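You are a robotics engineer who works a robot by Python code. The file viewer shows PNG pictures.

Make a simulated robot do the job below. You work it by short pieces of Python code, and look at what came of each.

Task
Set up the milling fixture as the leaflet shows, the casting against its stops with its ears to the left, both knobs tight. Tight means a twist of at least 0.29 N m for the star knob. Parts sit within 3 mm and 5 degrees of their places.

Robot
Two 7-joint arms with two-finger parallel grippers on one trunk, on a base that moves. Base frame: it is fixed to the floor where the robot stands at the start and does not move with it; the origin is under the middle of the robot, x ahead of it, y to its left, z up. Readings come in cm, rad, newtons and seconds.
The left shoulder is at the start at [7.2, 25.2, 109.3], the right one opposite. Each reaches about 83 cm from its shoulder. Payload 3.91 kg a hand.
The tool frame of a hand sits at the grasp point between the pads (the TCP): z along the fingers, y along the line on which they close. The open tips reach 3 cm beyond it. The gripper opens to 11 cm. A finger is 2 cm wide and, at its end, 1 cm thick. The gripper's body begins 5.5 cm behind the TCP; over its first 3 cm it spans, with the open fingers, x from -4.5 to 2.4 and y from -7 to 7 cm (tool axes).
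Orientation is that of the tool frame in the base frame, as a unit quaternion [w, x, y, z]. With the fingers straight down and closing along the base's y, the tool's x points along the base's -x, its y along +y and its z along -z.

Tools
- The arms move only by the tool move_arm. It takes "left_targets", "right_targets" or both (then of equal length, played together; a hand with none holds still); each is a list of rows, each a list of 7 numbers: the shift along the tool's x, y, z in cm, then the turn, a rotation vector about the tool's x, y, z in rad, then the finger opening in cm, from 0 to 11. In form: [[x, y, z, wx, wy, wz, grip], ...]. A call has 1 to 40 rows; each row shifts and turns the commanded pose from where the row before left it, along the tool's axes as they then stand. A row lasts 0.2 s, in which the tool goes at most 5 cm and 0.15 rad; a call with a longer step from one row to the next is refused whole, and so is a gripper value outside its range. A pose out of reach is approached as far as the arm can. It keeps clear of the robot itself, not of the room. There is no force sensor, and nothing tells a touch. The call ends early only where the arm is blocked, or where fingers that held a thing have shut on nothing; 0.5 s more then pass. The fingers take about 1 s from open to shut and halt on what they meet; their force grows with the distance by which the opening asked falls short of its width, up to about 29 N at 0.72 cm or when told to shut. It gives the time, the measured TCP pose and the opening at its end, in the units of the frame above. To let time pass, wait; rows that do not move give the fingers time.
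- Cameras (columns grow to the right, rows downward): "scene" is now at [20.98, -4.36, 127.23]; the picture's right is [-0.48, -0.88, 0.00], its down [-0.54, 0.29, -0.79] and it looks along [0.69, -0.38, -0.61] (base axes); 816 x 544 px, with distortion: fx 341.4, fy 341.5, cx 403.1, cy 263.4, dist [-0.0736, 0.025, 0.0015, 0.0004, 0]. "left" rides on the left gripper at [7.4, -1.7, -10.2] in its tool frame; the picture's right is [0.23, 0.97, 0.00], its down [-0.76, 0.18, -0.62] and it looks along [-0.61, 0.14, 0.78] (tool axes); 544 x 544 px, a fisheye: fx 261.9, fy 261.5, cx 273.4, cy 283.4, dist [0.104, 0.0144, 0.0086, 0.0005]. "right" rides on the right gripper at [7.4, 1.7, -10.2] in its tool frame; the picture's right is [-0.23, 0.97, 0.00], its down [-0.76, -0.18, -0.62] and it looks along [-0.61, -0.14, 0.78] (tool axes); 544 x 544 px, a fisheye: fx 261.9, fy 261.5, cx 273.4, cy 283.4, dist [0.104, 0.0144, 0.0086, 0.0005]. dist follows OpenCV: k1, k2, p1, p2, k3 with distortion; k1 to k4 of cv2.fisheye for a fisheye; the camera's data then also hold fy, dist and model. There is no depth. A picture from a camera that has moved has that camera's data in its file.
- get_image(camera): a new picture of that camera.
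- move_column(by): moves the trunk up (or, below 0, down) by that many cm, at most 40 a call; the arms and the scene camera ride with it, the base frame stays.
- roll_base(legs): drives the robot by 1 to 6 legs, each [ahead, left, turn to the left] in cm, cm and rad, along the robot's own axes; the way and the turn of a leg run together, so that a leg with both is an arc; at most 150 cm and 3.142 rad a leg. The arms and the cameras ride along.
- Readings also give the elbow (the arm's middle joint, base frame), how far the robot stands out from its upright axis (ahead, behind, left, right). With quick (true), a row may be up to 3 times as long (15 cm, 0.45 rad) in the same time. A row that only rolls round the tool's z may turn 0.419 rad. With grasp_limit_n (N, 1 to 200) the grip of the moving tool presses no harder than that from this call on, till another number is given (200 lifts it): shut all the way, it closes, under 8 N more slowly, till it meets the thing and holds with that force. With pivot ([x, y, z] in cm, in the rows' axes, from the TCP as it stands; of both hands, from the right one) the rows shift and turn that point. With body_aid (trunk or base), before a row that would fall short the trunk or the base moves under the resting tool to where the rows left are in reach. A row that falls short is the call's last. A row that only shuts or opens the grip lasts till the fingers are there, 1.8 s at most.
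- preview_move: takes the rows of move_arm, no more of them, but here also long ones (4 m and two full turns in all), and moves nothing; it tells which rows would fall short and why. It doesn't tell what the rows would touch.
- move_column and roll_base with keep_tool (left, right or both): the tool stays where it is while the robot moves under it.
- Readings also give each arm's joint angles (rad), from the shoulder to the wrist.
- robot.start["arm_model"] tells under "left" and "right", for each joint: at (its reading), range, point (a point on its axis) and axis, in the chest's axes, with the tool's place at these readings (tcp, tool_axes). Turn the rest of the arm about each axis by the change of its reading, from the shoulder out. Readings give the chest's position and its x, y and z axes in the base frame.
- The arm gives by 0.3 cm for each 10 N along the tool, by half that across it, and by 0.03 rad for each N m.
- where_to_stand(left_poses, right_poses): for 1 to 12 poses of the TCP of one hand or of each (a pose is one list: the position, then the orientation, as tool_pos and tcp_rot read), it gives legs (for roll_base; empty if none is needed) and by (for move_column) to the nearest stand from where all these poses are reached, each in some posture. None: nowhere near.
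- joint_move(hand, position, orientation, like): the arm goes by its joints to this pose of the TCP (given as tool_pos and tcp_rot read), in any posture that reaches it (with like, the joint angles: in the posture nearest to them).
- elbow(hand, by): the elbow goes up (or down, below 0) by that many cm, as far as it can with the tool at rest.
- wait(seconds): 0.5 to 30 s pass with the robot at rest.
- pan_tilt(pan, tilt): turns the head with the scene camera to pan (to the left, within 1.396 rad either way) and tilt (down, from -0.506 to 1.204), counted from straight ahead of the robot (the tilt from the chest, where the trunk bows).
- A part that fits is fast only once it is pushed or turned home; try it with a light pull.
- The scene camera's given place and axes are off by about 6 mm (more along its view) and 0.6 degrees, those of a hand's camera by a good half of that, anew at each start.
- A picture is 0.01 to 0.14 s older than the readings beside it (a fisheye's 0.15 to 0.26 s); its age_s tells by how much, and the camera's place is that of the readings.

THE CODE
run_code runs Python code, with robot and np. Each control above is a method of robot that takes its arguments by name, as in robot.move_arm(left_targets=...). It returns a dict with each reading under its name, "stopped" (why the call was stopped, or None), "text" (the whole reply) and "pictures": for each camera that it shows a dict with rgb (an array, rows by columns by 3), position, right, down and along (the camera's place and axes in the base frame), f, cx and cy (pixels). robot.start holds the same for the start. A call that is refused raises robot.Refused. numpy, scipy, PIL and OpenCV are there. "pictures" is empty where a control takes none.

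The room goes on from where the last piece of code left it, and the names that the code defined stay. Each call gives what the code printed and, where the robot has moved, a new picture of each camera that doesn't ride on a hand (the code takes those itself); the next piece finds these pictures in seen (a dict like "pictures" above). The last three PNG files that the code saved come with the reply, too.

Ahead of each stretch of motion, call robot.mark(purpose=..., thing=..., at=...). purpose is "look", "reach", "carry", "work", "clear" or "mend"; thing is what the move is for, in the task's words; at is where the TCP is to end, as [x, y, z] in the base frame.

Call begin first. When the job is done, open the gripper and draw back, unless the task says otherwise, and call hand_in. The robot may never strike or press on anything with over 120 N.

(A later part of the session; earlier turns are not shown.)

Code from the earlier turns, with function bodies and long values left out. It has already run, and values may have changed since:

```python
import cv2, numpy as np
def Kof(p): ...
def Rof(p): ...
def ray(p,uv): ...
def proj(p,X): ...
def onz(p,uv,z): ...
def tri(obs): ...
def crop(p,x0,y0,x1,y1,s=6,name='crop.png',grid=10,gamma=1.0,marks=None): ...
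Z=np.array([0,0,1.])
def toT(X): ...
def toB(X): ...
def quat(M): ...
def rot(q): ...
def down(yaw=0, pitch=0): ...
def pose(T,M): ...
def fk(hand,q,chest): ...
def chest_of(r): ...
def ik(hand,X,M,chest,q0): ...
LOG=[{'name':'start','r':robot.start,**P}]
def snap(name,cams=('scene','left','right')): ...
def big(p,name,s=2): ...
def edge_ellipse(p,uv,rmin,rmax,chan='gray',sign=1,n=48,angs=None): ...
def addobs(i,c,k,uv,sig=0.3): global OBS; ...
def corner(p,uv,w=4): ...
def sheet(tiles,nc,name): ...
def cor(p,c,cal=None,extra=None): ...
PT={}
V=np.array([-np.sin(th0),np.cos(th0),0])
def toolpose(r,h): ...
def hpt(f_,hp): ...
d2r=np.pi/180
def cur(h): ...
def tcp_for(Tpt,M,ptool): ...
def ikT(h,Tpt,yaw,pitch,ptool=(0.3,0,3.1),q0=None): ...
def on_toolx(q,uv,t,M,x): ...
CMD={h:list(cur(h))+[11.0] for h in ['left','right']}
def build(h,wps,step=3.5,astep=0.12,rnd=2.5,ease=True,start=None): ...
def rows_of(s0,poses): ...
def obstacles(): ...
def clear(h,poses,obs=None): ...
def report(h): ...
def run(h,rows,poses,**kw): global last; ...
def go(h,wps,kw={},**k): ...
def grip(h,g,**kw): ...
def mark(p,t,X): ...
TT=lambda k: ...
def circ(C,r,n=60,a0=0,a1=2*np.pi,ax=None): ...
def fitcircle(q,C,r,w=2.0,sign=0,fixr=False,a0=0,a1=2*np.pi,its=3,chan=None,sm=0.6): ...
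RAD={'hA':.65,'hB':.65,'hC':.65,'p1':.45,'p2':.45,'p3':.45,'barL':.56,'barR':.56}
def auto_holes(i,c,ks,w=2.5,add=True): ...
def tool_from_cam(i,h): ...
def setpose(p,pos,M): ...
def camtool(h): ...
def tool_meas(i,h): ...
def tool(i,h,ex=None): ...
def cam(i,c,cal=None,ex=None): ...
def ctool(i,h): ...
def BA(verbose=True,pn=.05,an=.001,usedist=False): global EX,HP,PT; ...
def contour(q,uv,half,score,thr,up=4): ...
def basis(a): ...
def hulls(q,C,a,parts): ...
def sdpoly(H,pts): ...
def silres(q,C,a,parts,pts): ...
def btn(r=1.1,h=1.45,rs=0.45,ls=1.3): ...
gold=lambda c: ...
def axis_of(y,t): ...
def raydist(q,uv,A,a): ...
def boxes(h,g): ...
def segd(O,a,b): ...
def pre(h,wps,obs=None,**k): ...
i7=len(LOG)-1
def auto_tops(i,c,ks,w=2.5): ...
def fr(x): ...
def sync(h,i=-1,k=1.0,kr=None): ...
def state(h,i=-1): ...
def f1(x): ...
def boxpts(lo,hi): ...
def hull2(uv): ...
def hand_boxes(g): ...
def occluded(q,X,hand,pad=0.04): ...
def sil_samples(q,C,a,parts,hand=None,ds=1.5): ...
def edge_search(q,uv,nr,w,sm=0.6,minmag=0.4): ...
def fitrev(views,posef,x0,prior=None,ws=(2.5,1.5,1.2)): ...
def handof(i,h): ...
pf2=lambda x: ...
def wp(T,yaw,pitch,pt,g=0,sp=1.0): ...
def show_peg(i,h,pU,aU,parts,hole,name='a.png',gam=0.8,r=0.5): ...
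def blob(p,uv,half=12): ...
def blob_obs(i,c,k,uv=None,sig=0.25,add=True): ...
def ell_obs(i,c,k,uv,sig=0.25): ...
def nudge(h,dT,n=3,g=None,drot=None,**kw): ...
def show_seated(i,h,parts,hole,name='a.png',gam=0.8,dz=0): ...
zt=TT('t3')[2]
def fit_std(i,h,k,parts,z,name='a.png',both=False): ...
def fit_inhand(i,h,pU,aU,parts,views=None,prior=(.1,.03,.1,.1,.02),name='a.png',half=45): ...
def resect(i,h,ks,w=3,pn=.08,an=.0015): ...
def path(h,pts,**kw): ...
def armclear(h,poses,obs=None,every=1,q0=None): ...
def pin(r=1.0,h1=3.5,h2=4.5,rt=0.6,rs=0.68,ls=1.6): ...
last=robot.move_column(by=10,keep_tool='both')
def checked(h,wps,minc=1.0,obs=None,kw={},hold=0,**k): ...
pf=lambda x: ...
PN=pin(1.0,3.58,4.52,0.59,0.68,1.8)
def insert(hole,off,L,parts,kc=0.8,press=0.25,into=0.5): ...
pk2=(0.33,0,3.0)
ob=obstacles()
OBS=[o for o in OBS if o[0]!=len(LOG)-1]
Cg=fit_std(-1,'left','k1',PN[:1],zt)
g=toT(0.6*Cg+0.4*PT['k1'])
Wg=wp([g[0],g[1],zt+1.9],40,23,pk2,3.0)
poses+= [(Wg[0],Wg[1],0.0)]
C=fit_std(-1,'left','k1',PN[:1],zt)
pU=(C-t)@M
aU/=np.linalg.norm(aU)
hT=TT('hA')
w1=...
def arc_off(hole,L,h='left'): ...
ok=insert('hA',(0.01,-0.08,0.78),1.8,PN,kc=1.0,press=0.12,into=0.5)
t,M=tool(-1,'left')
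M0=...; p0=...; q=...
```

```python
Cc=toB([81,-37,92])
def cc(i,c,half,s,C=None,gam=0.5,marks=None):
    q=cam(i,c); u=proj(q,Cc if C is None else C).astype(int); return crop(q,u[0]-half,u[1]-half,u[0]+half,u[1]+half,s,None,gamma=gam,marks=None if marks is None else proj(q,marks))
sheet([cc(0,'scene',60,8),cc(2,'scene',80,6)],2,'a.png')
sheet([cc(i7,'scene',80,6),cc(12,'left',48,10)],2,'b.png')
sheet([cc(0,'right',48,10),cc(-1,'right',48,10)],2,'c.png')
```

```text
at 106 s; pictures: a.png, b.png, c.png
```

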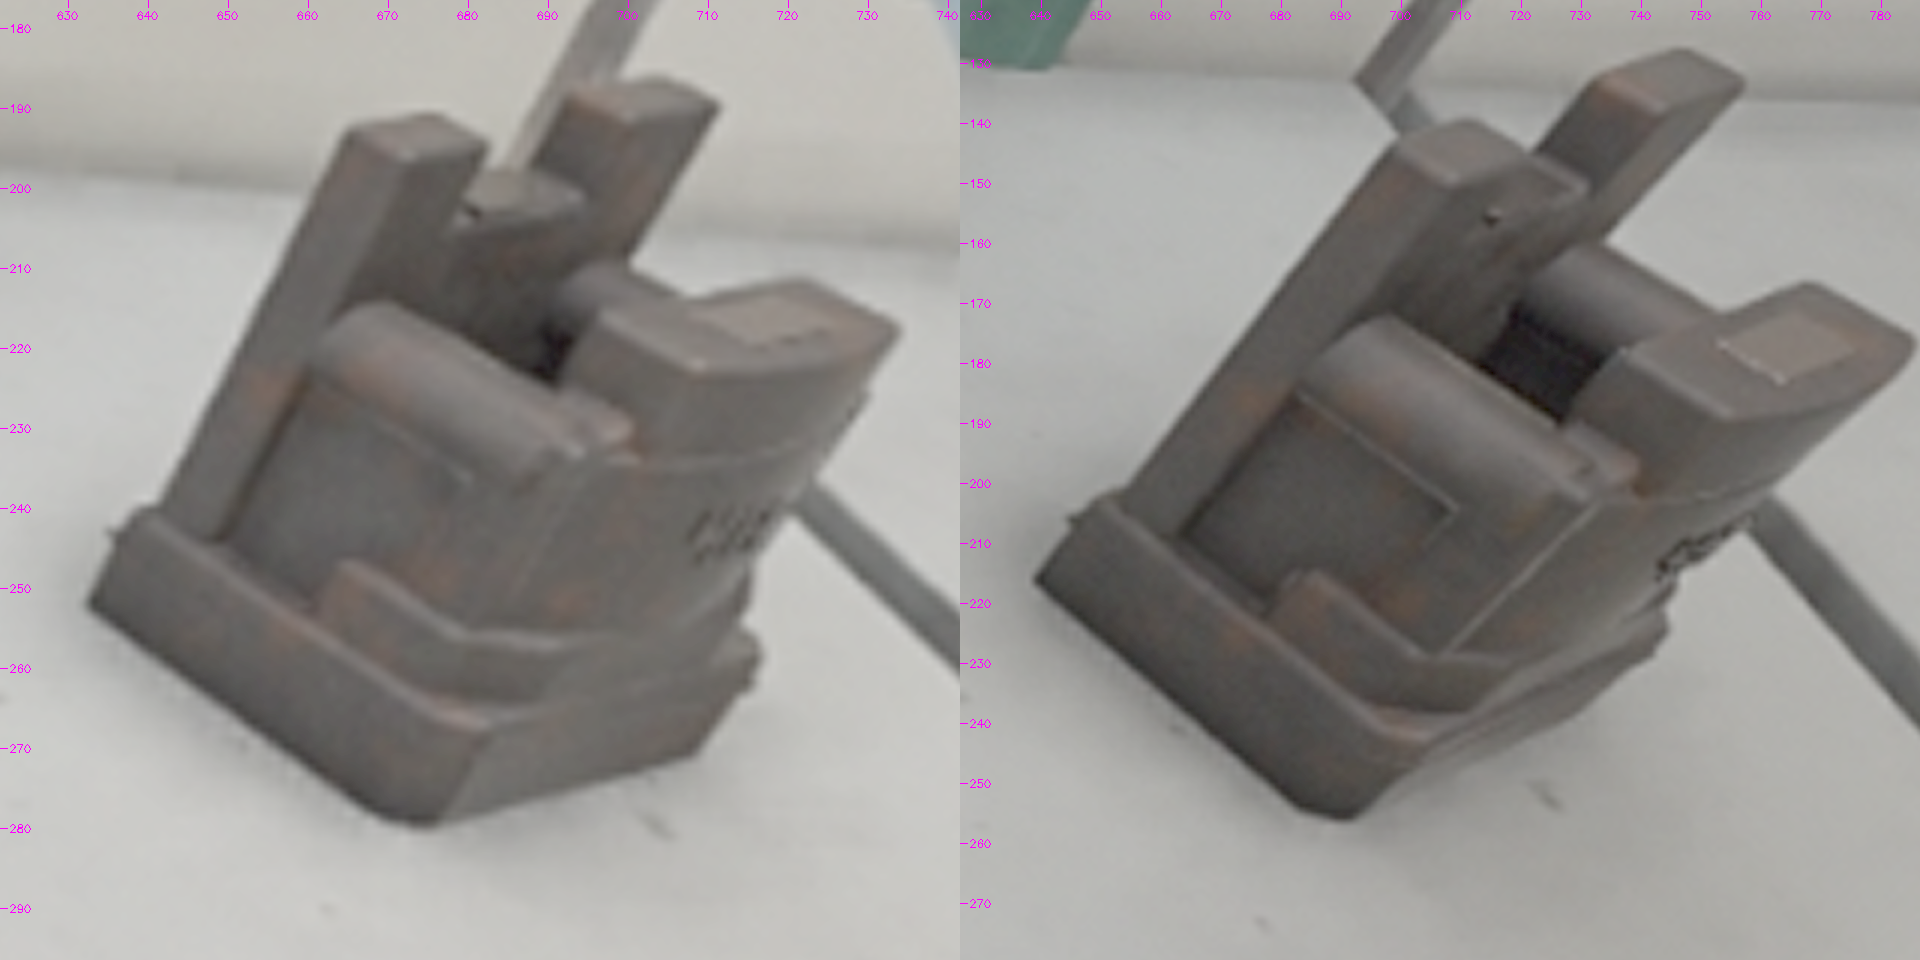

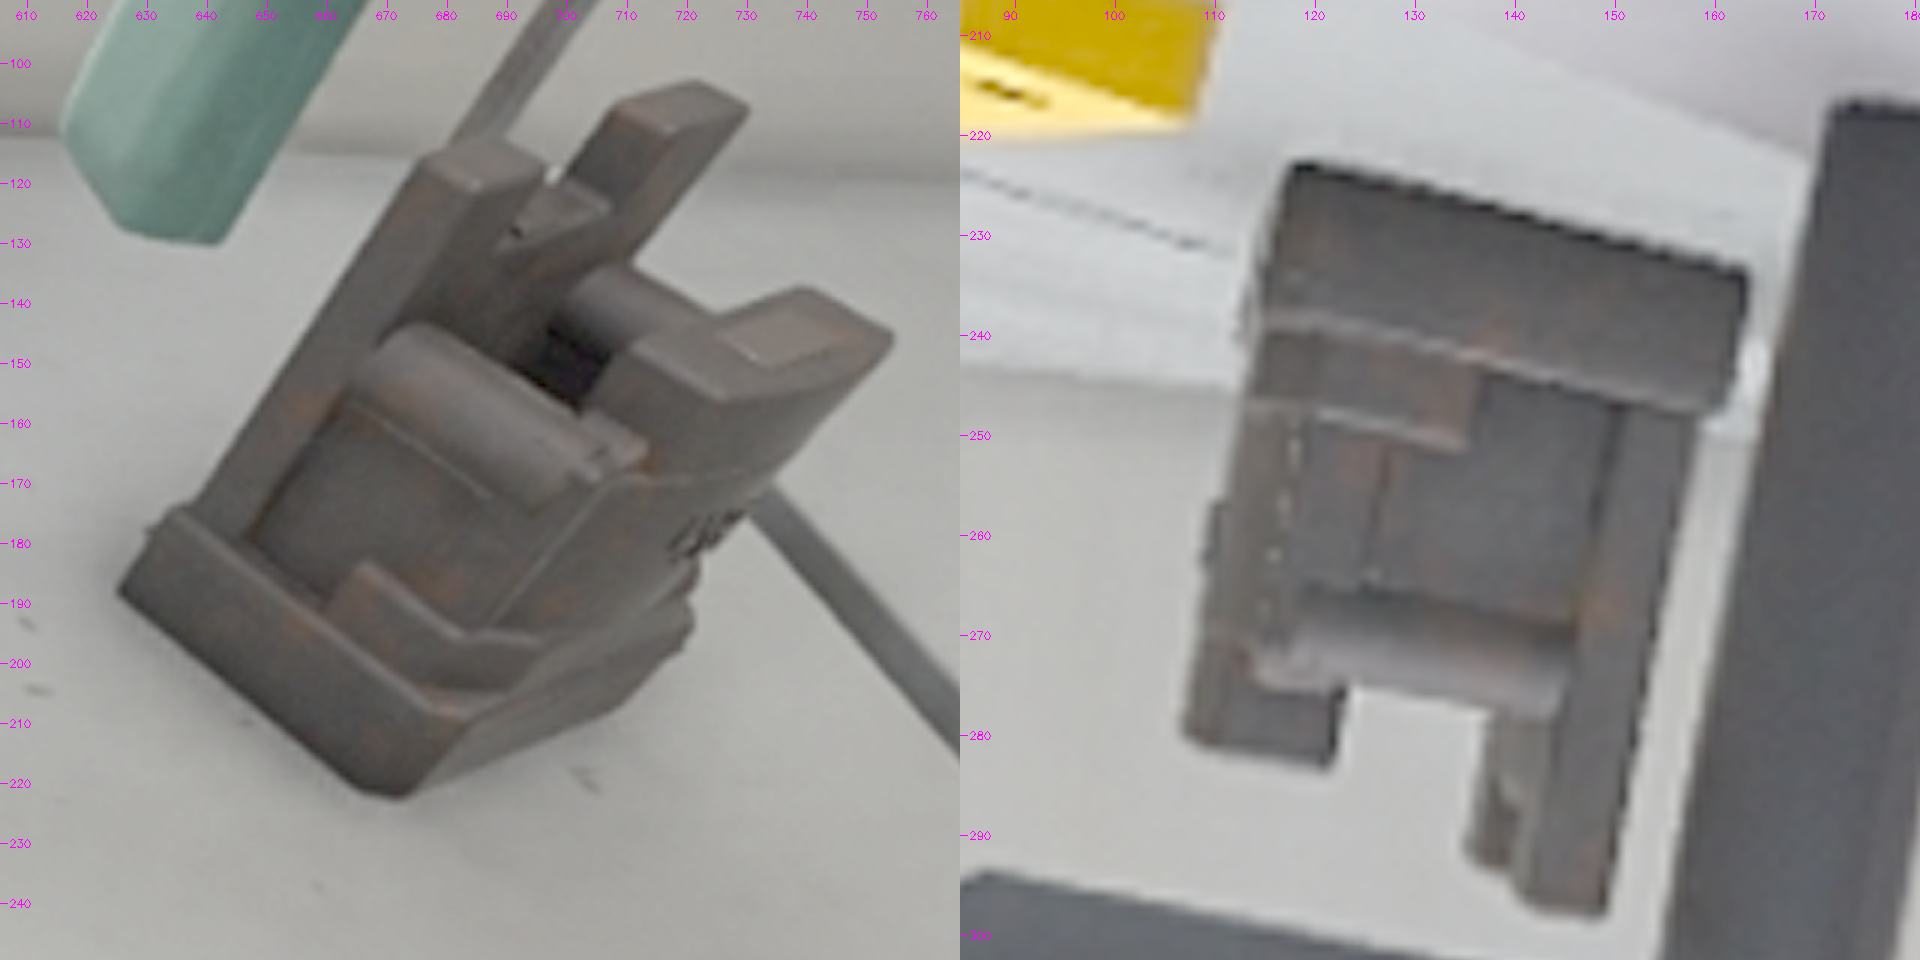

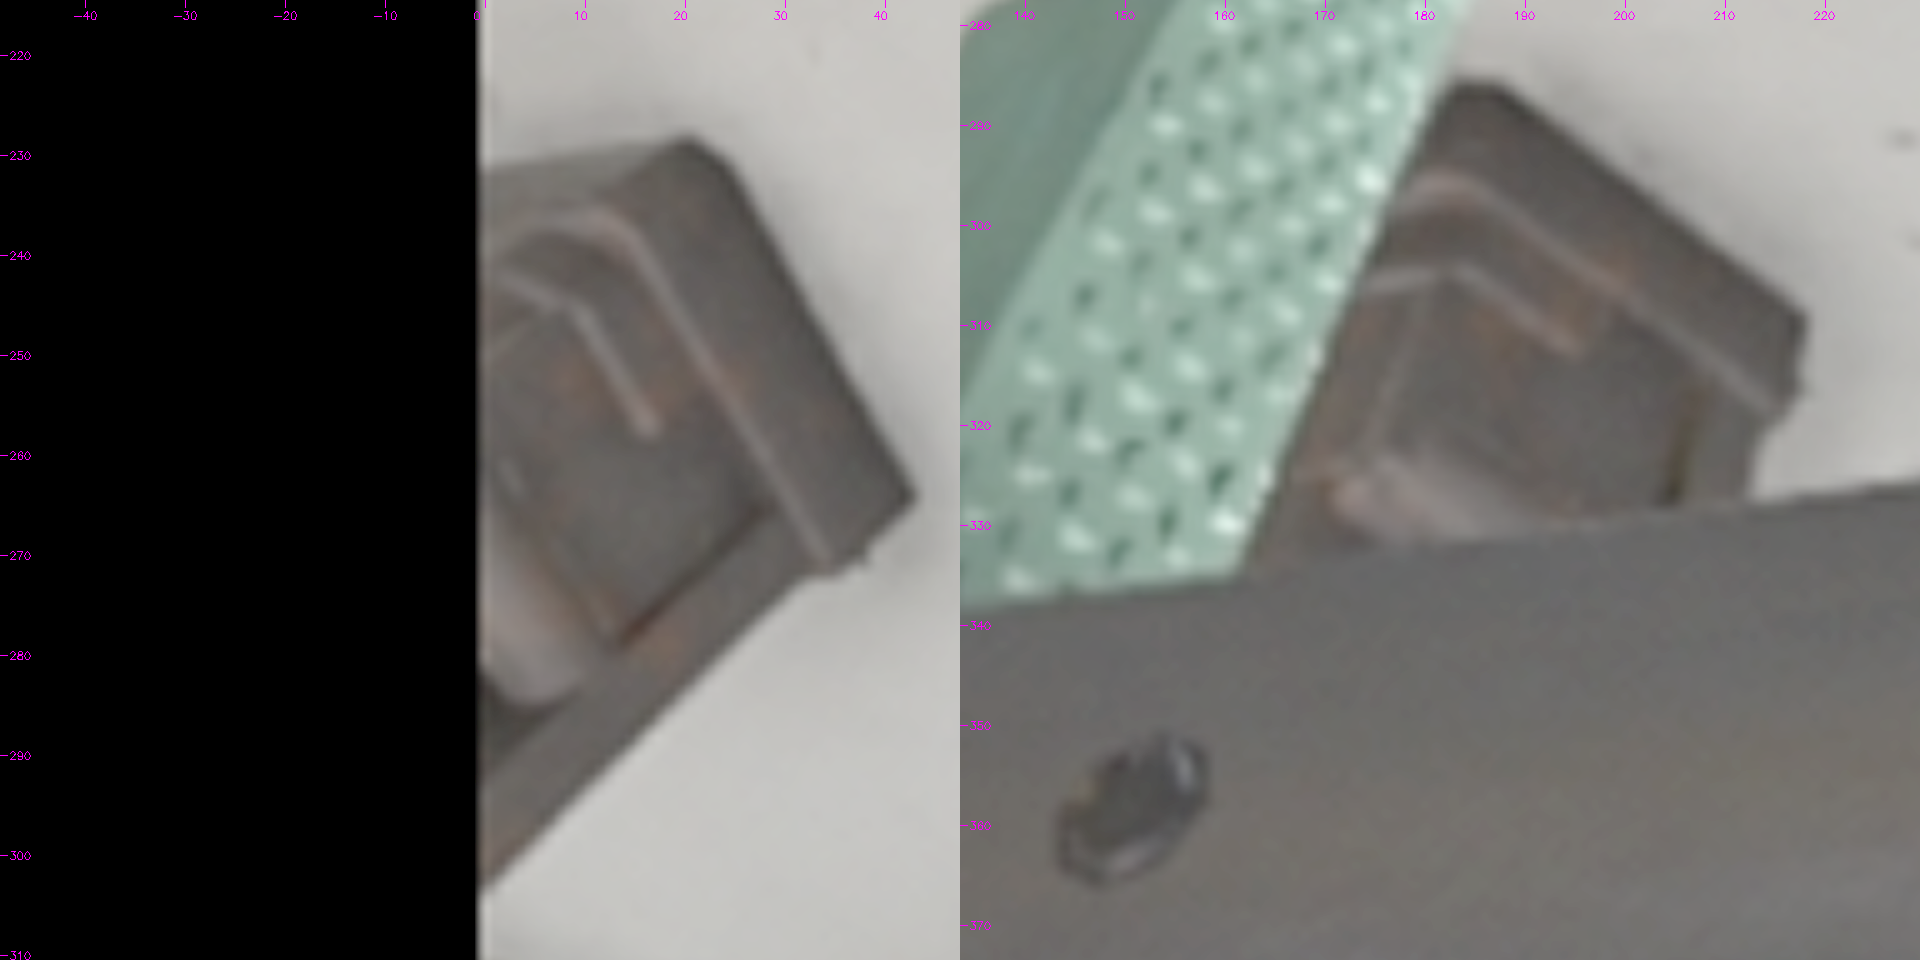

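```python
VW={'a':(0,'scene',60,8,0),'b':(2,'scene',80,6,960),'c':(i7,'scene',80,6,0),'d':(12,'left',48,10,960),'e':(0,'right',48,10,0)}
def uvof(v,XY):
    i,c,half,s,ox=VW[v]; q=cam(i,c); u=proj(q,Cc).astype(int); return q,np.array([u[0]-half+(XY[0]-ox)/s-.5,u[1]-half+XY[1]/s-.5])
CP={'A':dict(a=(87,602),b=(1034,580),c=(117,591),d=(1750,268),e=(917,497)),
'B':dict(a=(385,820),b=(1302,808),c=(358,793),d=(1332,163),e=(728,162)),
'C':dict(a=(432,828),b=(1350,820),c=(405,799),d=(1290,160),e=(690,134)),
'E':dict(a=(410,157),b=(1452,183),c=(472,190),d=(1535,912)),
'F':dict(a=(345,130),b=(1396,143),c=(420,157),d=(1607,918)),
'G':dict(a=(487,142),b=(1522,158),c=(544,163)),
'H':dict(a=(628,118),b=(1652,110),c=(662,130)),
'I':dict(a=(720,105),b=(1745,83),c=(749,107),d=(1465,858)),
'J':dict(a=(597,313),b=(1622,355),c=(628,345),d=(1333,770)),
'K':dict(a=(697,372),b=(1727,418),c=(722,400)),
'L':dict(a=(803,277),b=(1810,282),c=(805,286)),
'M':dict(a=(902,327),b=(1917,343),c=(895,338)),
'N':dict(a=(585,207),b=(1583,187),c=(608,212)),
'O':dict(a=(147,512),b=(1113,497),c=(180,512),d=(1720,412),e=(825,572)),
'P':dict(a=(352,568),b=(1308,577),c=(368,570),d=(1465,446),e=(648,432)),
'Q':dict(a=(472,482),b=(1455,510),c=(492,497),d=(1375,582)),
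'R':dict(a=(305,385),b=(1298,392),c=(340,402),d=(1578,622)),
'S':dict(a=(462,635),b=(1425,655),c=(466,640),d=(1310,412),e=(572,308))}
CX={}
for k,d in CP.items():
    X_,r_=tri([uvof(v,xy) for v,xy in d.items()]); CX[k]=X_
CX['D']=onz(*uvof('a',(697,755)),85.97)
ea_=CX['A']-CX['B']; ea_[2]=0; ea_/=np.linalg.norm(ea_); print('ear dir',np.degrees(np.arctan2(*toT(ea_)[1::-1])))
eb_=np.cross(ea_,Z)
for k,X_ in CX.items(): print(k,toT(X_),'local',np.array([(X_-CX['A'])@ea_,(X_-CX['A'])@eb_,X_[2]-85.97]))
```

```text
ear dir 28.171960392087033
A [ 82.869 -30.292  86.317] local [0.    0.    0.347]
B [ 75.03  -34.491  86.142] local [-8.893 -0.     0.172]
C [ 74.651 -35.47   86.244] local [-9.689  0.684  0.274]
E [ 81.111 -31.216 100.45 ] local [-1.986 -0.017 14.48 ]
F [ 82.544 -30.576 100.414] local [-0.421  0.096 14.444]
G [ 82.83  -33.9   100.225] local [-1.738  3.162 14.255]
H [ 85.258 -38.36  100.078] local [-1.703  8.24  14.108]
I [ 85.662 -40.496 100.501] local [-2.356 10.314 14.531]
J [ 78.137 -34.967  98.356] local [-6.378  1.887 12.386]
K [ 76.463 -36.464  98.073] local [-8.561  2.416 12.103]
L [ 81.45  -41.319  98.174] local [-6.457  9.05  12.204]
M [ 79.168 -42.146  98.244] local [-8.86   8.702 12.274]
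N [ 85.936 -39.103  97.472] local [-1.456  9.214 11.502]
O [ 82.943 -30.643  89.34 ] local [-0.101  0.344  3.37 ]
P [ 78.428 -32.998  91.119] local [-5.193  0.288  5.149]
Q [ 77.549 -33.951  94.24 ] local [-6.418  0.713  8.27 ]
R [ 81.296 -31.737  94.331] local [-2.07   0.531  8.361]
S [ 75.697 -34.411  91.179] local [-8.267  0.244  5.209]
D [ 79.32  -44.297  85.97 ] local [-9.741 10.67   0.   ]
at 106 s; pictures: none, as the robot has not moved
```

```python
def onv(q,uv,v):
    d=toT(ray(q,uv)); o=toT(q['position']); return o+d*(v-o[1])/d[1]
q=cam(2,'left')
for uv,v in [((35,398),17),((160,590),-1),((100,265),18),((160,410),-2),((275,215),18),((295,385),-2)]: print(uv,onv(q,np.array(uv)/2,v)-[21.3,0,0])
q=cam(37,'left')
for uv,v in [((1005,660),17),((1025,610),18),((975,460),18),((965,660),20)]: print('raised',uv,onv(q,np.array(uv)/2,v)-[14,0,0])
cen=CX['A']-4.87*ea_+5.8*eb_; print(toT(cen))
ch0=chest_of(last)
for du,dv in [(12,0),(12,-4)]:
    ch=(ch0[0]+toB([du,dv,0]),ch0[1]); print(du,dv)
    for h,T,y,p_ in [('right',[*toT(cen)[:2],95.5],118,0),('right',[73,5.7,105],180,0),('right',[63.6,6.7,100],180,0),('right',[61,-27,91],90,0),('right',[63.5,6.5,112],90,0),('right',[56.5,-19,89.5],90,0),('right',[54.5,-30.5,89.5],90,0),('right',[63.5,16,111],90,0),('right',[63.5,-3,111],90,0),('right',[97.6,-22,90],30,0),('left',[82,50,90],0,0),('left',[63.5,16,110],0,0)]:
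        q0=np.array(last[h+'_joint angles'])+[0,0,0,0,0,0,y*d2r]
        q_,e_=ik(h,toB(T),down(y*d2r,p_*d2r),ch,q0); print('  ',h,np.round(T),y,q_,round(e_,2))
```

```text
(35, 398) [-3.968 17.    77.024]
(160, 590) [ 3.03  -1.    81.448]
(100, 265) [-11.607  18.     57.387]
(160, 410) [-11.412  -2.     56.203]
(275, 215) [ 0.386 18.    40.361]
(295, 385) [ 3.905 -2.    47.298]
raised (1005, 660) [11.894 17.    90.832]
raised (1025, 610) [-1.008 18.    82.929]
raised (975, 460) [-3.532 18.    62.382]
raised (965, 660) [12.408 20.    89.962]
[ 81.315 -37.705  86.317]
12 0
   right [ 81. -38.  96.] 118 [ 1.88   0.962 -1.698  1.254 -1.54   1.421  1.362] 0.0
   right [ 73.   6. 105.] 180 [ 2.027  0.261 -1.601  1.603 -1.459  1.567  1.33 ] 0.0
   right [ 64.   7. 100.] 180 [ 1.943  0.281 -1.636  1.937 -1.562  1.508  1.644] 0.0
   right [ 61 -27  91] 90 [ 1.716  1.319 -1.703  2.221 -1.808  1.348  2.493] 0.0
   right [ 64.   6. 112.] 90 [ 2.917  0.016 -2.302  1.887 -0.53   0.936  2.645] 0.0
   right [ 56. -19.  90.] 90 [ 1.508  1.164 -1.582  2.401 -1.962  1.436  2.825] 0.0
   right [ 54. -30.  90.] 90 [ 1.763  1.543 -1.867  2.361 -1.9    1.267  2.429] 0.0
   right [ 64.  16. 111.] 90 [ 2.898 -0.264 -2.281  1.633 -0.344  0.961  2.619] 0.0
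   right [ 64.  -3. 111.] 90 [ 2.917  0.285 -2.384  2.078 -0.734  0.939  2.644] 0.0
   right [ 98. -22.  90.] 30 [ 1.875  0.446 -1.907  0.983 -1.571  1.164 -2.952] 9.75
   left [82 50 90] 0 [ 1.872  0.914 -1.864  1.266  1.648 -1.255  0.355] 0.0
   left [ 64.  16. 110.] 0 [ 2.291  0.515 -1.697  2.065  1.893 -1.475  1.524] 0.0
12 -4
   right [ 81. -38.  96.] 118 [ 1.88   0.931 -1.694  1.334 -1.554  1.423  1.474] 0.0
   right [ 73.   6. 105.] 180 [ 2.03   0.145 -1.606  1.504 -1.452  1.562  1.346] 0.0
   right [ 64.   7. 100.] 180 [ 1.949  0.16  -1.641  1.835 -1.551  1.5    1.662] 0.0
   right [ 61 -27  91] 90 [ 1.66   1.217 -1.643  2.255 -1.835  1.39   2.624] 0.0
   right [ 64.   6. 112.] 90 [ 2.917 -0.101 -2.286  1.786 -0.444  0.946  2.631] 0.0
   right [ 56. -19.  90.] 90 [ 1.426  1.023 -1.491  2.399 -1.988  1.529  2.935] 0.0
   right [ 54. -30.  90.] 90 [ 1.676  1.436 -1.788  2.414 -1.937  1.302  2.591] 0.0
   right [ 64.  16. 111.] 90 [ 2.802 -0.312 -2.191  1.493 -0.444  1.047  2.726] 0.0
   right [ 64.  -3. 111.] 90 [ 2.917  0.158 -2.358  2.012 -0.641  0.91   2.644] 0.0
   right [ 98. -22.  90.] 30 [ 1.855  0.378 -1.865  0.935 -1.571  1.195 -2.952] 8.84
   left [82 50 90] 0 [ 1.861  0.943 -1.856  1.18   1.67  -1.26   0.238] 0.0
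   left [ 64.  16. 110.] 0 [ 2.3    0.64  -1.71   2.127  1.887 -1.492  1.463] 0.0
at 106 s; pictures: none, as the robot has not moved
```

```python
yc=28.2+90
cT=toT(cen); Mc=down(yc*d2r,0); Xc=toB([cT[0],cT[1],95.4])
mark('reach','casting',Xc)
last=robot.roll_base(legs=[[12,0,0]]); print(last['robot x, y, heading'],last['stopped'],toT([*last['robot x, y, heading'][:2],0]))
e=snap('fwd'); ifw=len(LOG)-1
for h in ['left','right']: sync(h)
checked('right',[(Xc+10*Z,Mc,11)],astep=0.14,hold=1)
e=snap('above casting'); iac=len(LOG)-1; state('right')
big(e['right'],'right.png'); big(LOG[ifw]['right'],'a.png')
```

```text
[25.19, -9.55, -0.659] None [25.81  7.72  0.  ]
17 {'sL': (21.18, 0, 'fin'), 'sR': (7.32, 1, 'fin'), 'leaf': (16.37, 9, 'fin')} {'sL': (27.1, 15), 'sR': (9.1, 16), 'leaf': (18.8, 16)} [ 2.43   0.758 -2.516  2.182 -2.335  1.012 -2.952]
Traceback (most recent call last):
  File "code68", line 8, in <module>
    checked('right',[(Xc+10*Z,Mc,11)],astep=0.14,hold=1)
    ~~~~~~~^^^^^^^^^^^^^^^^^^^^^^^^^^^^^^^^^^^^^^^^^^^^^
  File "code54", line 6, in checked
    tx=robot.preview_move(**{h+'_targets':rows})['text']; assert 'every row is in reach' in tx,tx
                                                                 ^^^^^^^^^^^^^^^^^^^^^^^^^^^^^
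AssertionError: right hand would fall short: row 7, 8, 9, 10, 11, 12, 13, 14, 15, 16, 17 (row 7: joint 7 at its end (1 is at the shoulder); short by 0.4 cm and 0.017 rad; another posture of the arm reaches the last pose; with body_aid the robot looks for a place from which the rows are in reach)
at 107 s; pictures: scene
```

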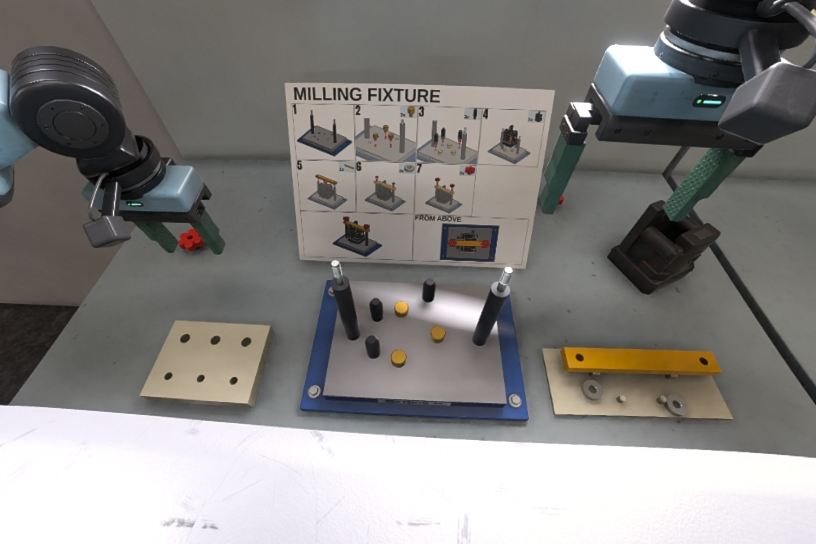

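```python
yc=28.2-90; Mc=down(yc*d2r,0)
checked('right',[(Xc+10*Z,Mc,11)],astep=0.14,hold=1)
e=snap('above casting'); iac=len(LOG)-1; state('right')
big(e['right'],'right.png'); big(LOG[ifw]['right'],'a.png')
```

```text
12 {'sL': (21.33, 0, 'fin'), 'sR': (7.55, 0, 'fin'), 'leaf': (12.19, 6, 'fin')} {'sL': (34.1, 0), 'sR': (24.9, 0), 'leaf': (21.8, 7)} [ 2.027  0.962 -1.621  1.256 -1.522  1.633 -1.78 ]
right t 110.1 tcp(T) [ 81.222 -37.71  105.43 ] err [-0.093 -0.006  0.03 ] rot err mrad [-0.422 -1.954 -0.534] gap 11.01 stopped None q [2.0, 0.963, -1.583, 1.257, -1.541, 1.644, -1.778]
   >> right joints allow a turn about the tool's z of: [4.712, -1.222]
est [ 81.183 -37.734 105.389] est-cmd [-0.132 -0.029 -0.011] [-0.59  -1.464 -1.604]
at 110 s; pictures: scene, right.png, a.png
```

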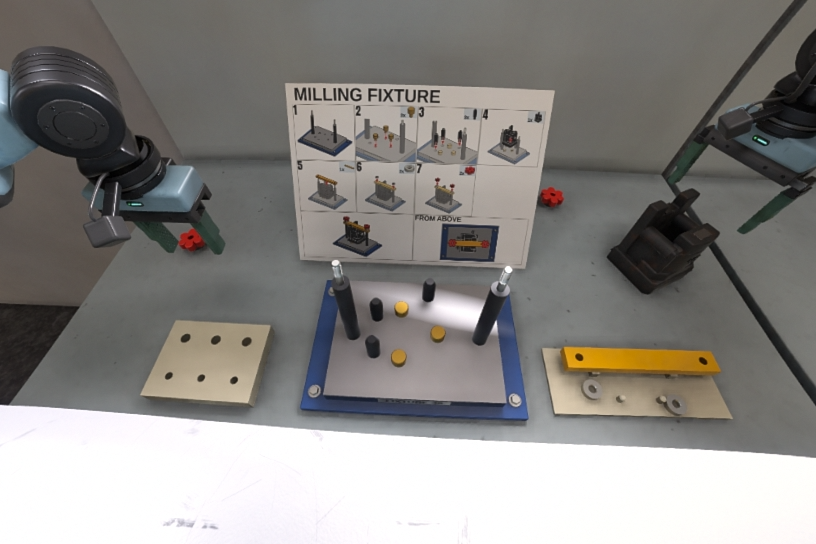

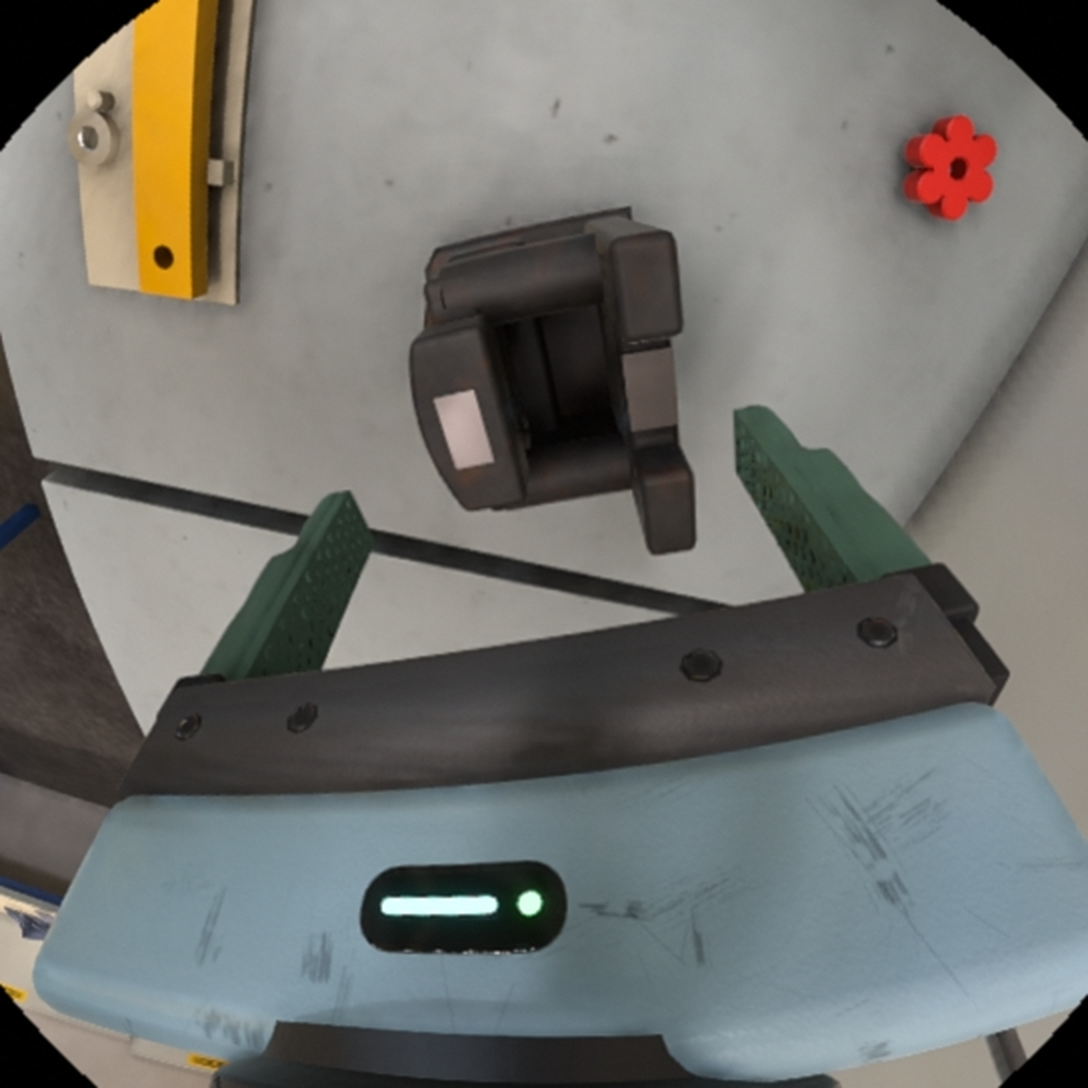

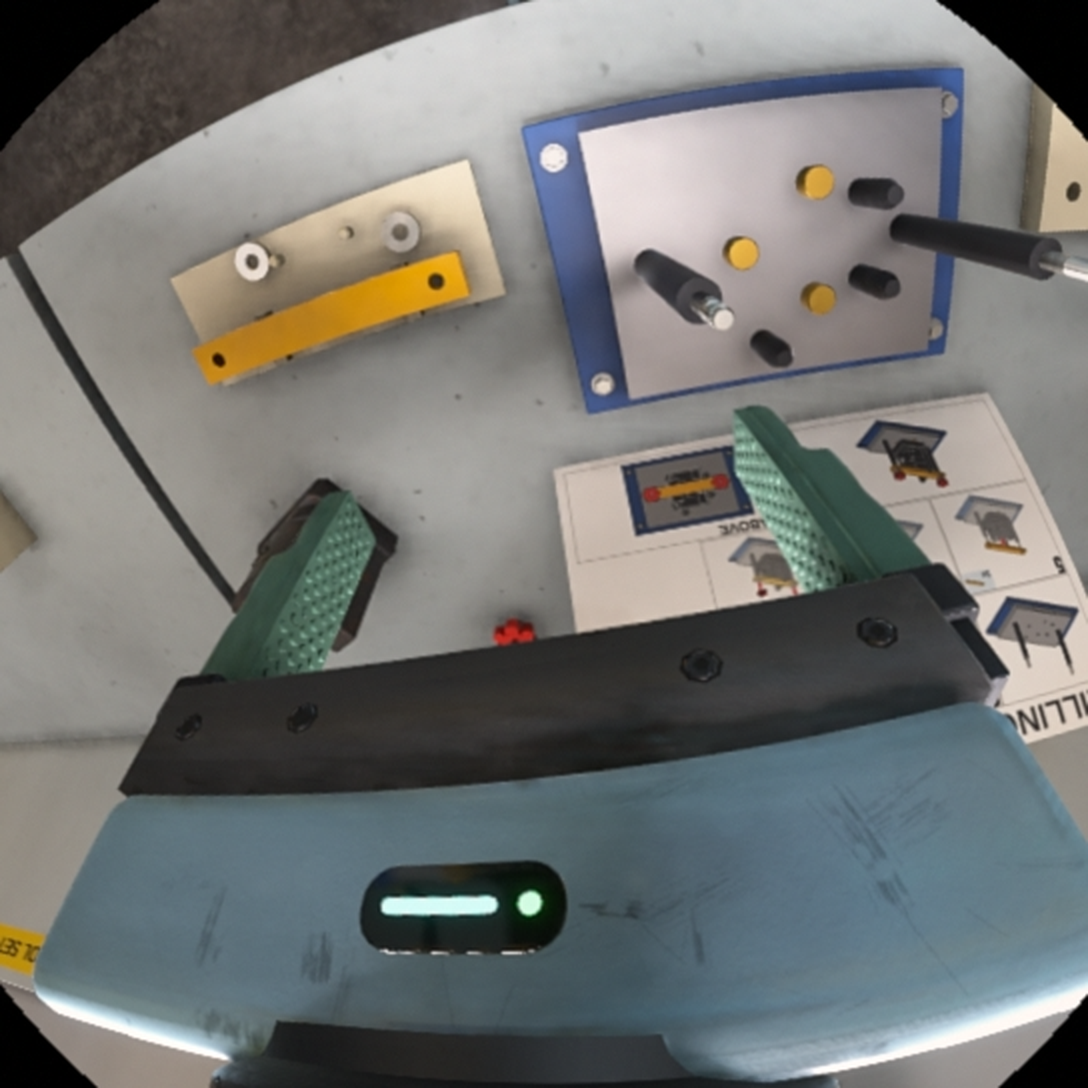

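```python
auto_holes(iac,'right',['barR'],w=3); auto_holes(iac,'scene',['barL','barR','t3']); auto_holes(ifw,'right',['barL','barR']); auto_holes(ifw,'scene',['barL','barR','t3'])
addobs(iac,'right','knobR',(479.2,83.8),0.6); addobs(ifw,'right','sR',(361,159),0.5); addobs(ifw,'right','plFR',(289.3,65.8),0.5)
for k,uv in {'A':(631,207)}.items():
    addobs(iac,'right','c'+k,np.array(uv)/2-.25,0.6)
    for v,xy in CP[k].items(): addobs(VW[v][0],VW[v][1],'c'+k,uvof(v,xy)[1],0.7)
for k,uv,d in [('pad1',(473,388),dict(b=(1722,343),c=(718,333))),('pad2',(434,397),dict(b=(1783,382),c=(757,361)))]:
    addobs(iac,'right',k,np.array(uv)/2-.25,0.6)
    for v,xy in d.items(): addobs(VW[v][0],VW[v][1],k,uvof(v,xy)[1],0.8)
BA(usedist=True,pn=0.08,an=0.0015,verbose=['cA','pad1','pad2','knobR','barL','barR','sL','sR','hA','hB','hC'])
def ortho(q,C,ex,ey,half,s=50,gam=0.6,grid=1):
    n=int(2*half*s); a=(np.arange(n)+.5)/s-half; X=C+a[None,:,None]*ex-a[:,None,None]*ey
    uv=proj(q,X.reshape(-1,3)).reshape(n,n,2).astype(np.float32)
    im=cv2.remap(np.ascontiguousarray(q['rgb']),uv[...,0],uv[...,1],cv2.INTER_CUBIC); im=(255*(im/255.)**gam).astype(np.uint8)
    if grid:
        for g in range(-int(half),int(half)+1):
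            p=int((g+half)*s); cv2.putText(im,str(g),(p-5,12),0,0.4,(255,0,255),1); cv2.putText(im,str(-g),(2,p+4),0,0.4,(255,0,255),1)
            for g2 in range(-int(half),int(half)+1): cv2.drawMarker(im,(p,int((g2+half)*s)),(0,255,0),cv2.MARKER_CROSS,5,1)
    return im
q=cam(iac,'right'); state('right')
at=lambda z:np.array([cen[0],cen[1],z])
sheet([ortho(q,at(z),ea_,-eb_,7,60) for z in (PT['pad1'][2],100.3)],2,'a.png')
sheet([ortho(q,at(86.0),ea_,-eb_,7,60),ortho(cam(0,'scene'),at(86.0),ea_,-eb_,7,60)],2,'b.png')
```

```text
48 right barR d [0.154 0.086] r 0.573 res 0.01 60
48 scene barL d [-0.007  0.016] r 0.575 res 0.01 60
48 scene barR d [-0.014  0.026] r 0.57 res 0.07 60
48 scene t3 d [0.006 0.025] r 0.541 res 0.02 60
47 right barL d [0.276 0.055] r 0.559 res 0.01 60
47 right barR d [0.266 0.144] r 0.538 res 0.09 60
47 scene barL d [-0.019 -0.001] r 0.574 res 0.0 60
47 scene barR d [-0.018  0.007] r 0.567 res 0.01 60
47 scene t3 d [-0.    0.01] r 0.544 res 0.01 60
  big (48, 'right', 'cA') [-4.032  0.66 ]
cost 86.62851113833915 424 HP [ 0.962  5.587  2.984  2.324 -6.432  2.518  4.599] ex rms [0.055 0.048 0.046 0.402 0.603 0.447]
scene [ 0.263  0.091 -0.299] [-0.189 -0.031 -0.506] sd [0.059 0.074 0.065] [0.082 0.066 0.06 ]
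left [-0.006  0.121  0.28 ] [-0.015  0.055  0.128] sd [0.014 0.032 0.041] [0.066 0.058 0.052]
right [0.195 0.302 0.243] [-0.025  0.096 -0.21 ] sd [0.016 0.033 0.043] [0.071 0.063 0.055]
barL [ 61.112 -17.719  89.351] [0.036 0.04  0.064]
barR [ 61.135 -36.737  89.356] [0.048 0.052 0.064]
cA [ 83.2   -30.23   86.252] [0.091 0.106 0.112]
hA [60.654 12.63  89.382] [0.028 0.028 0.051]
hB [66.638 12.634 89.39 ] [0.031 0.029 0.051]
hC [70.467  4.735 89.382] [0.033 0.033 0.052]
knobR [ 97.904 -22.137  88.656] [0.093 0.106 0.108]
pad1 [ 78.585 -37.085  98.556] [0.066 0.082 0.108]
pad2 [ 77.37  -37.695  98.522] [0.07  0.082 0.111]
sL [ 63.473  15.997 107.036] [0.049 0.041 0.058]
sR [ 63.537  -3.015 107.038] [0.039 0.042 0.058]
est [ 81.116 -37.781 105.335] est-cmd [-0.199 -0.077 -0.065] [-1.055 -1.311 -1.646]
at 110 s; pictures: a.png, b.png
```

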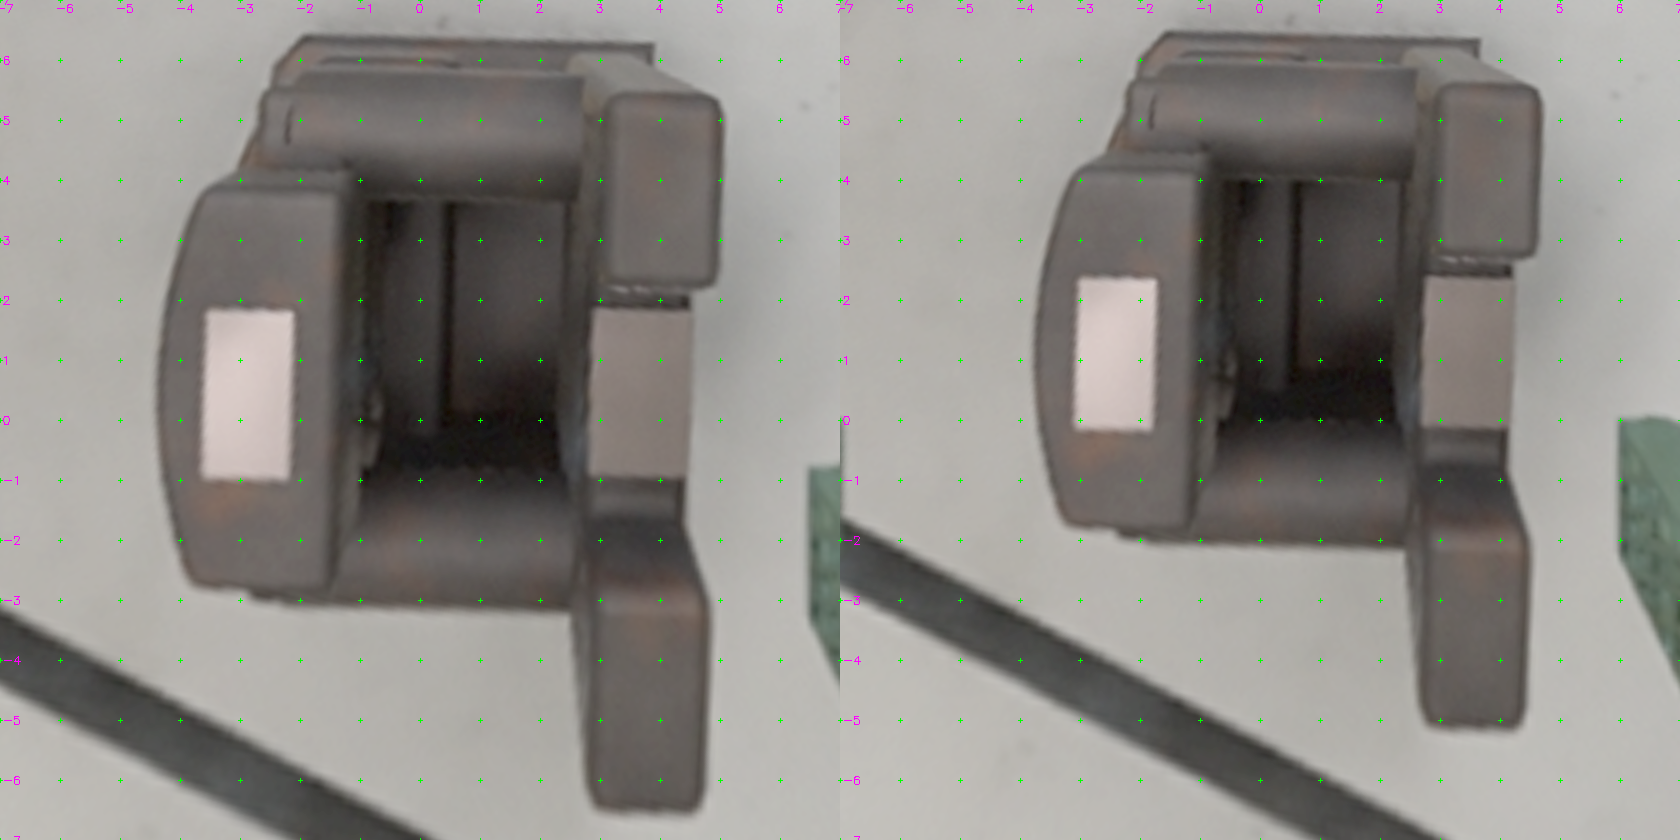

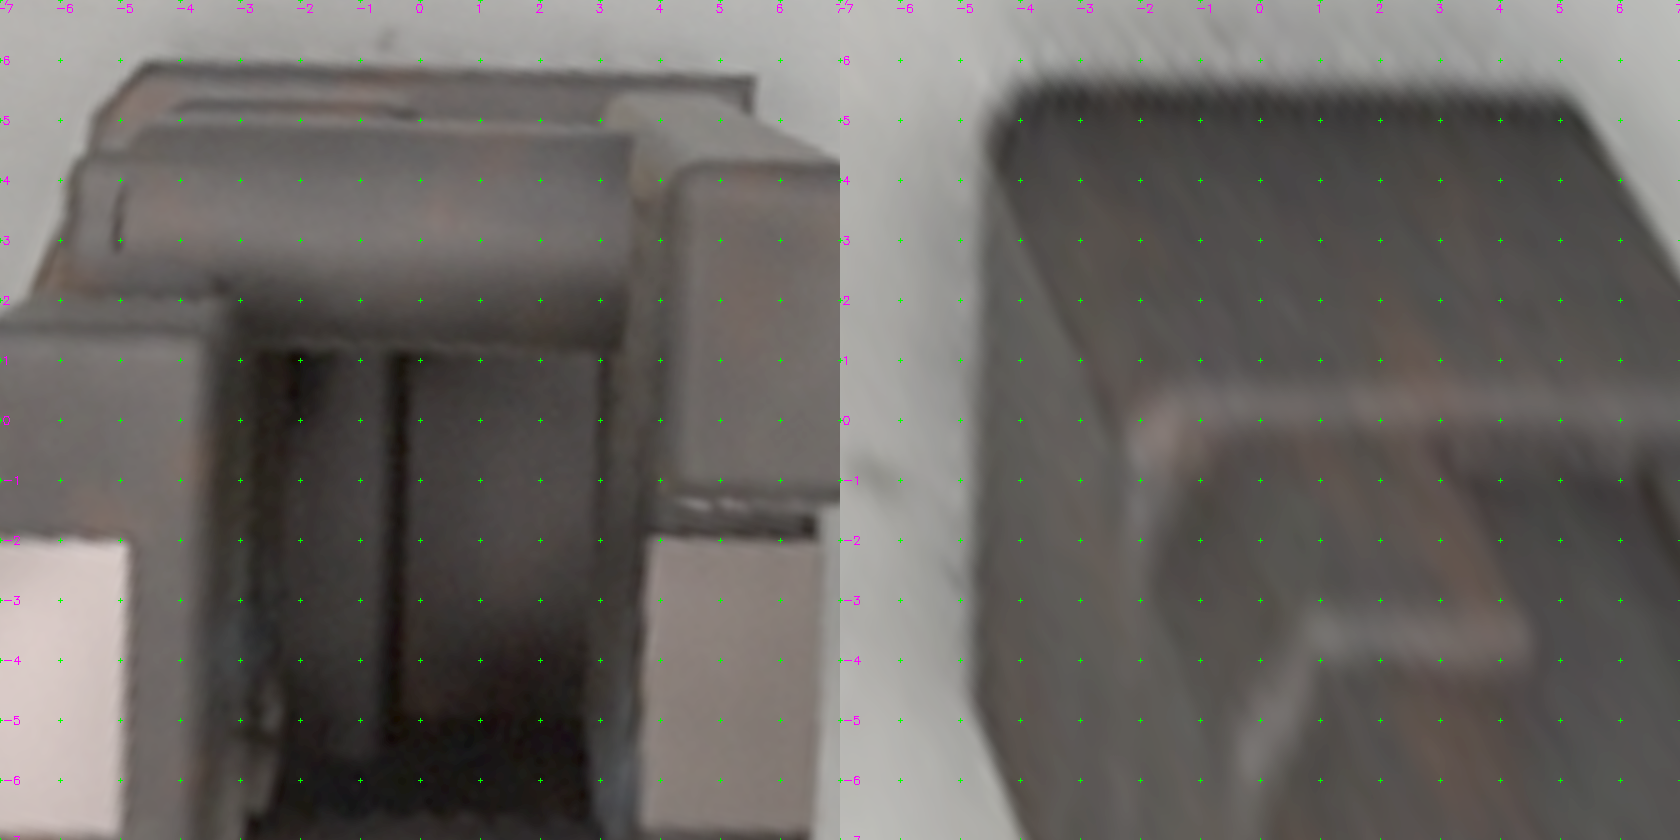

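```python
OBS=[o for o in OBS if not(o[0]==iac and o[2]=='cA')]
cen2=cen+0.07*ea_-0.40*eb_; cT=toT(cen2); yc=26.9-90; Mc=down(yc*d2r,0); Xc=toB([cT[0],cT[1],96.0])
sync('right',k=0.7)
mark('reach','casting',Xc)
rows,poses=build('right',[(Xc+7.5*Z,Mc,11,0.7),(Xc,Mc,11)],step=2.8,rnd=1)
run('right',rows,poses)
e=snap('at casting',('scene','right')); t,M=state('right'); iat=len(LOG)-1
assert abs(t[2]-96)<0.3
grip('right',0,grasp_limit_n=200)
ea=snap('grasp casting',('scene','right')); state('right'); igc=len(LOG)-1
if 8.3<last['right_finger_gap']<9.4:
    mark('carry','casting to the fixture',toB([63.6,6.5,100.8]))
    path('right',[(0,0,0.3),(0,0,0.9),(0,0,1.6),(0,0,2.0),(0,0,2.0)])
    eb=snap('lift casting',('scene','right')); state('right')
    sheet([crop(e_['right'],100,40,460,380,2.6,None,gamma=0.6,grid=20) for e_ in (ea,eb)],2,'a.png')
    sheet([crop(e_['scene'],590,150,790,310,4,None,gamma=0.6,grid=20) for e_ in (ea,eb)],2,'b.png')
```

```text
right t 111.7 tcp(T) [ 81.304 -37.093  96.18 ] err [0.116 0.225 0.18 ] rot err mrad [-2.394 -1.505  3.723] gap 11.01 stopped None q [1.864, 0.953, -1.648, 1.264, -1.564, 1.45, -1.744]
   >> right joints allow a turn about the tool's z of: [4.712, -1.222]
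est [ 81.338 -37.096  96.175] est-cmd [0.151 0.223 0.175] [-1.389 -1.515  4.309]
right t 112.8 tcp(T) [ 81.17  -37.083  96.07 ] err [-0.018  0.236  0.07 ] rot err mrad [-1.951  0.445  2.187] gap 9.1 stopped None q [1.864, 0.955, -1.649, 1.265, -1.564, 1.452, -1.742]
   >> right joints allow a turn about the tool's z of: [4.712, -1.222]
est [ 81.184 -37.132  96.12 ] est-cmd [-0.004  0.187  0.12 ] [-2.262  0.087  1.699]
right t 114.0 tcp(T) [ 81.233 -37.198  96.83 ] err [ 0.045  0.121 -1.17 ] rot err mrad [ 0.445  1.95  -0.631] gap 9.08 stopped None q [1.878, 0.965, -1.641, 1.281, -1.56, 1.471, -1.735]
   >> right joints allow a turn about the tool's z of: [4.712, -1.222]
est [ 81.211 -37.254  96.906] est-cmd [ 0.023  0.065 -1.094] [ 1.247  1.661 -0.56 ]
at 114 s; pictures: scene, a.png, b.png
```

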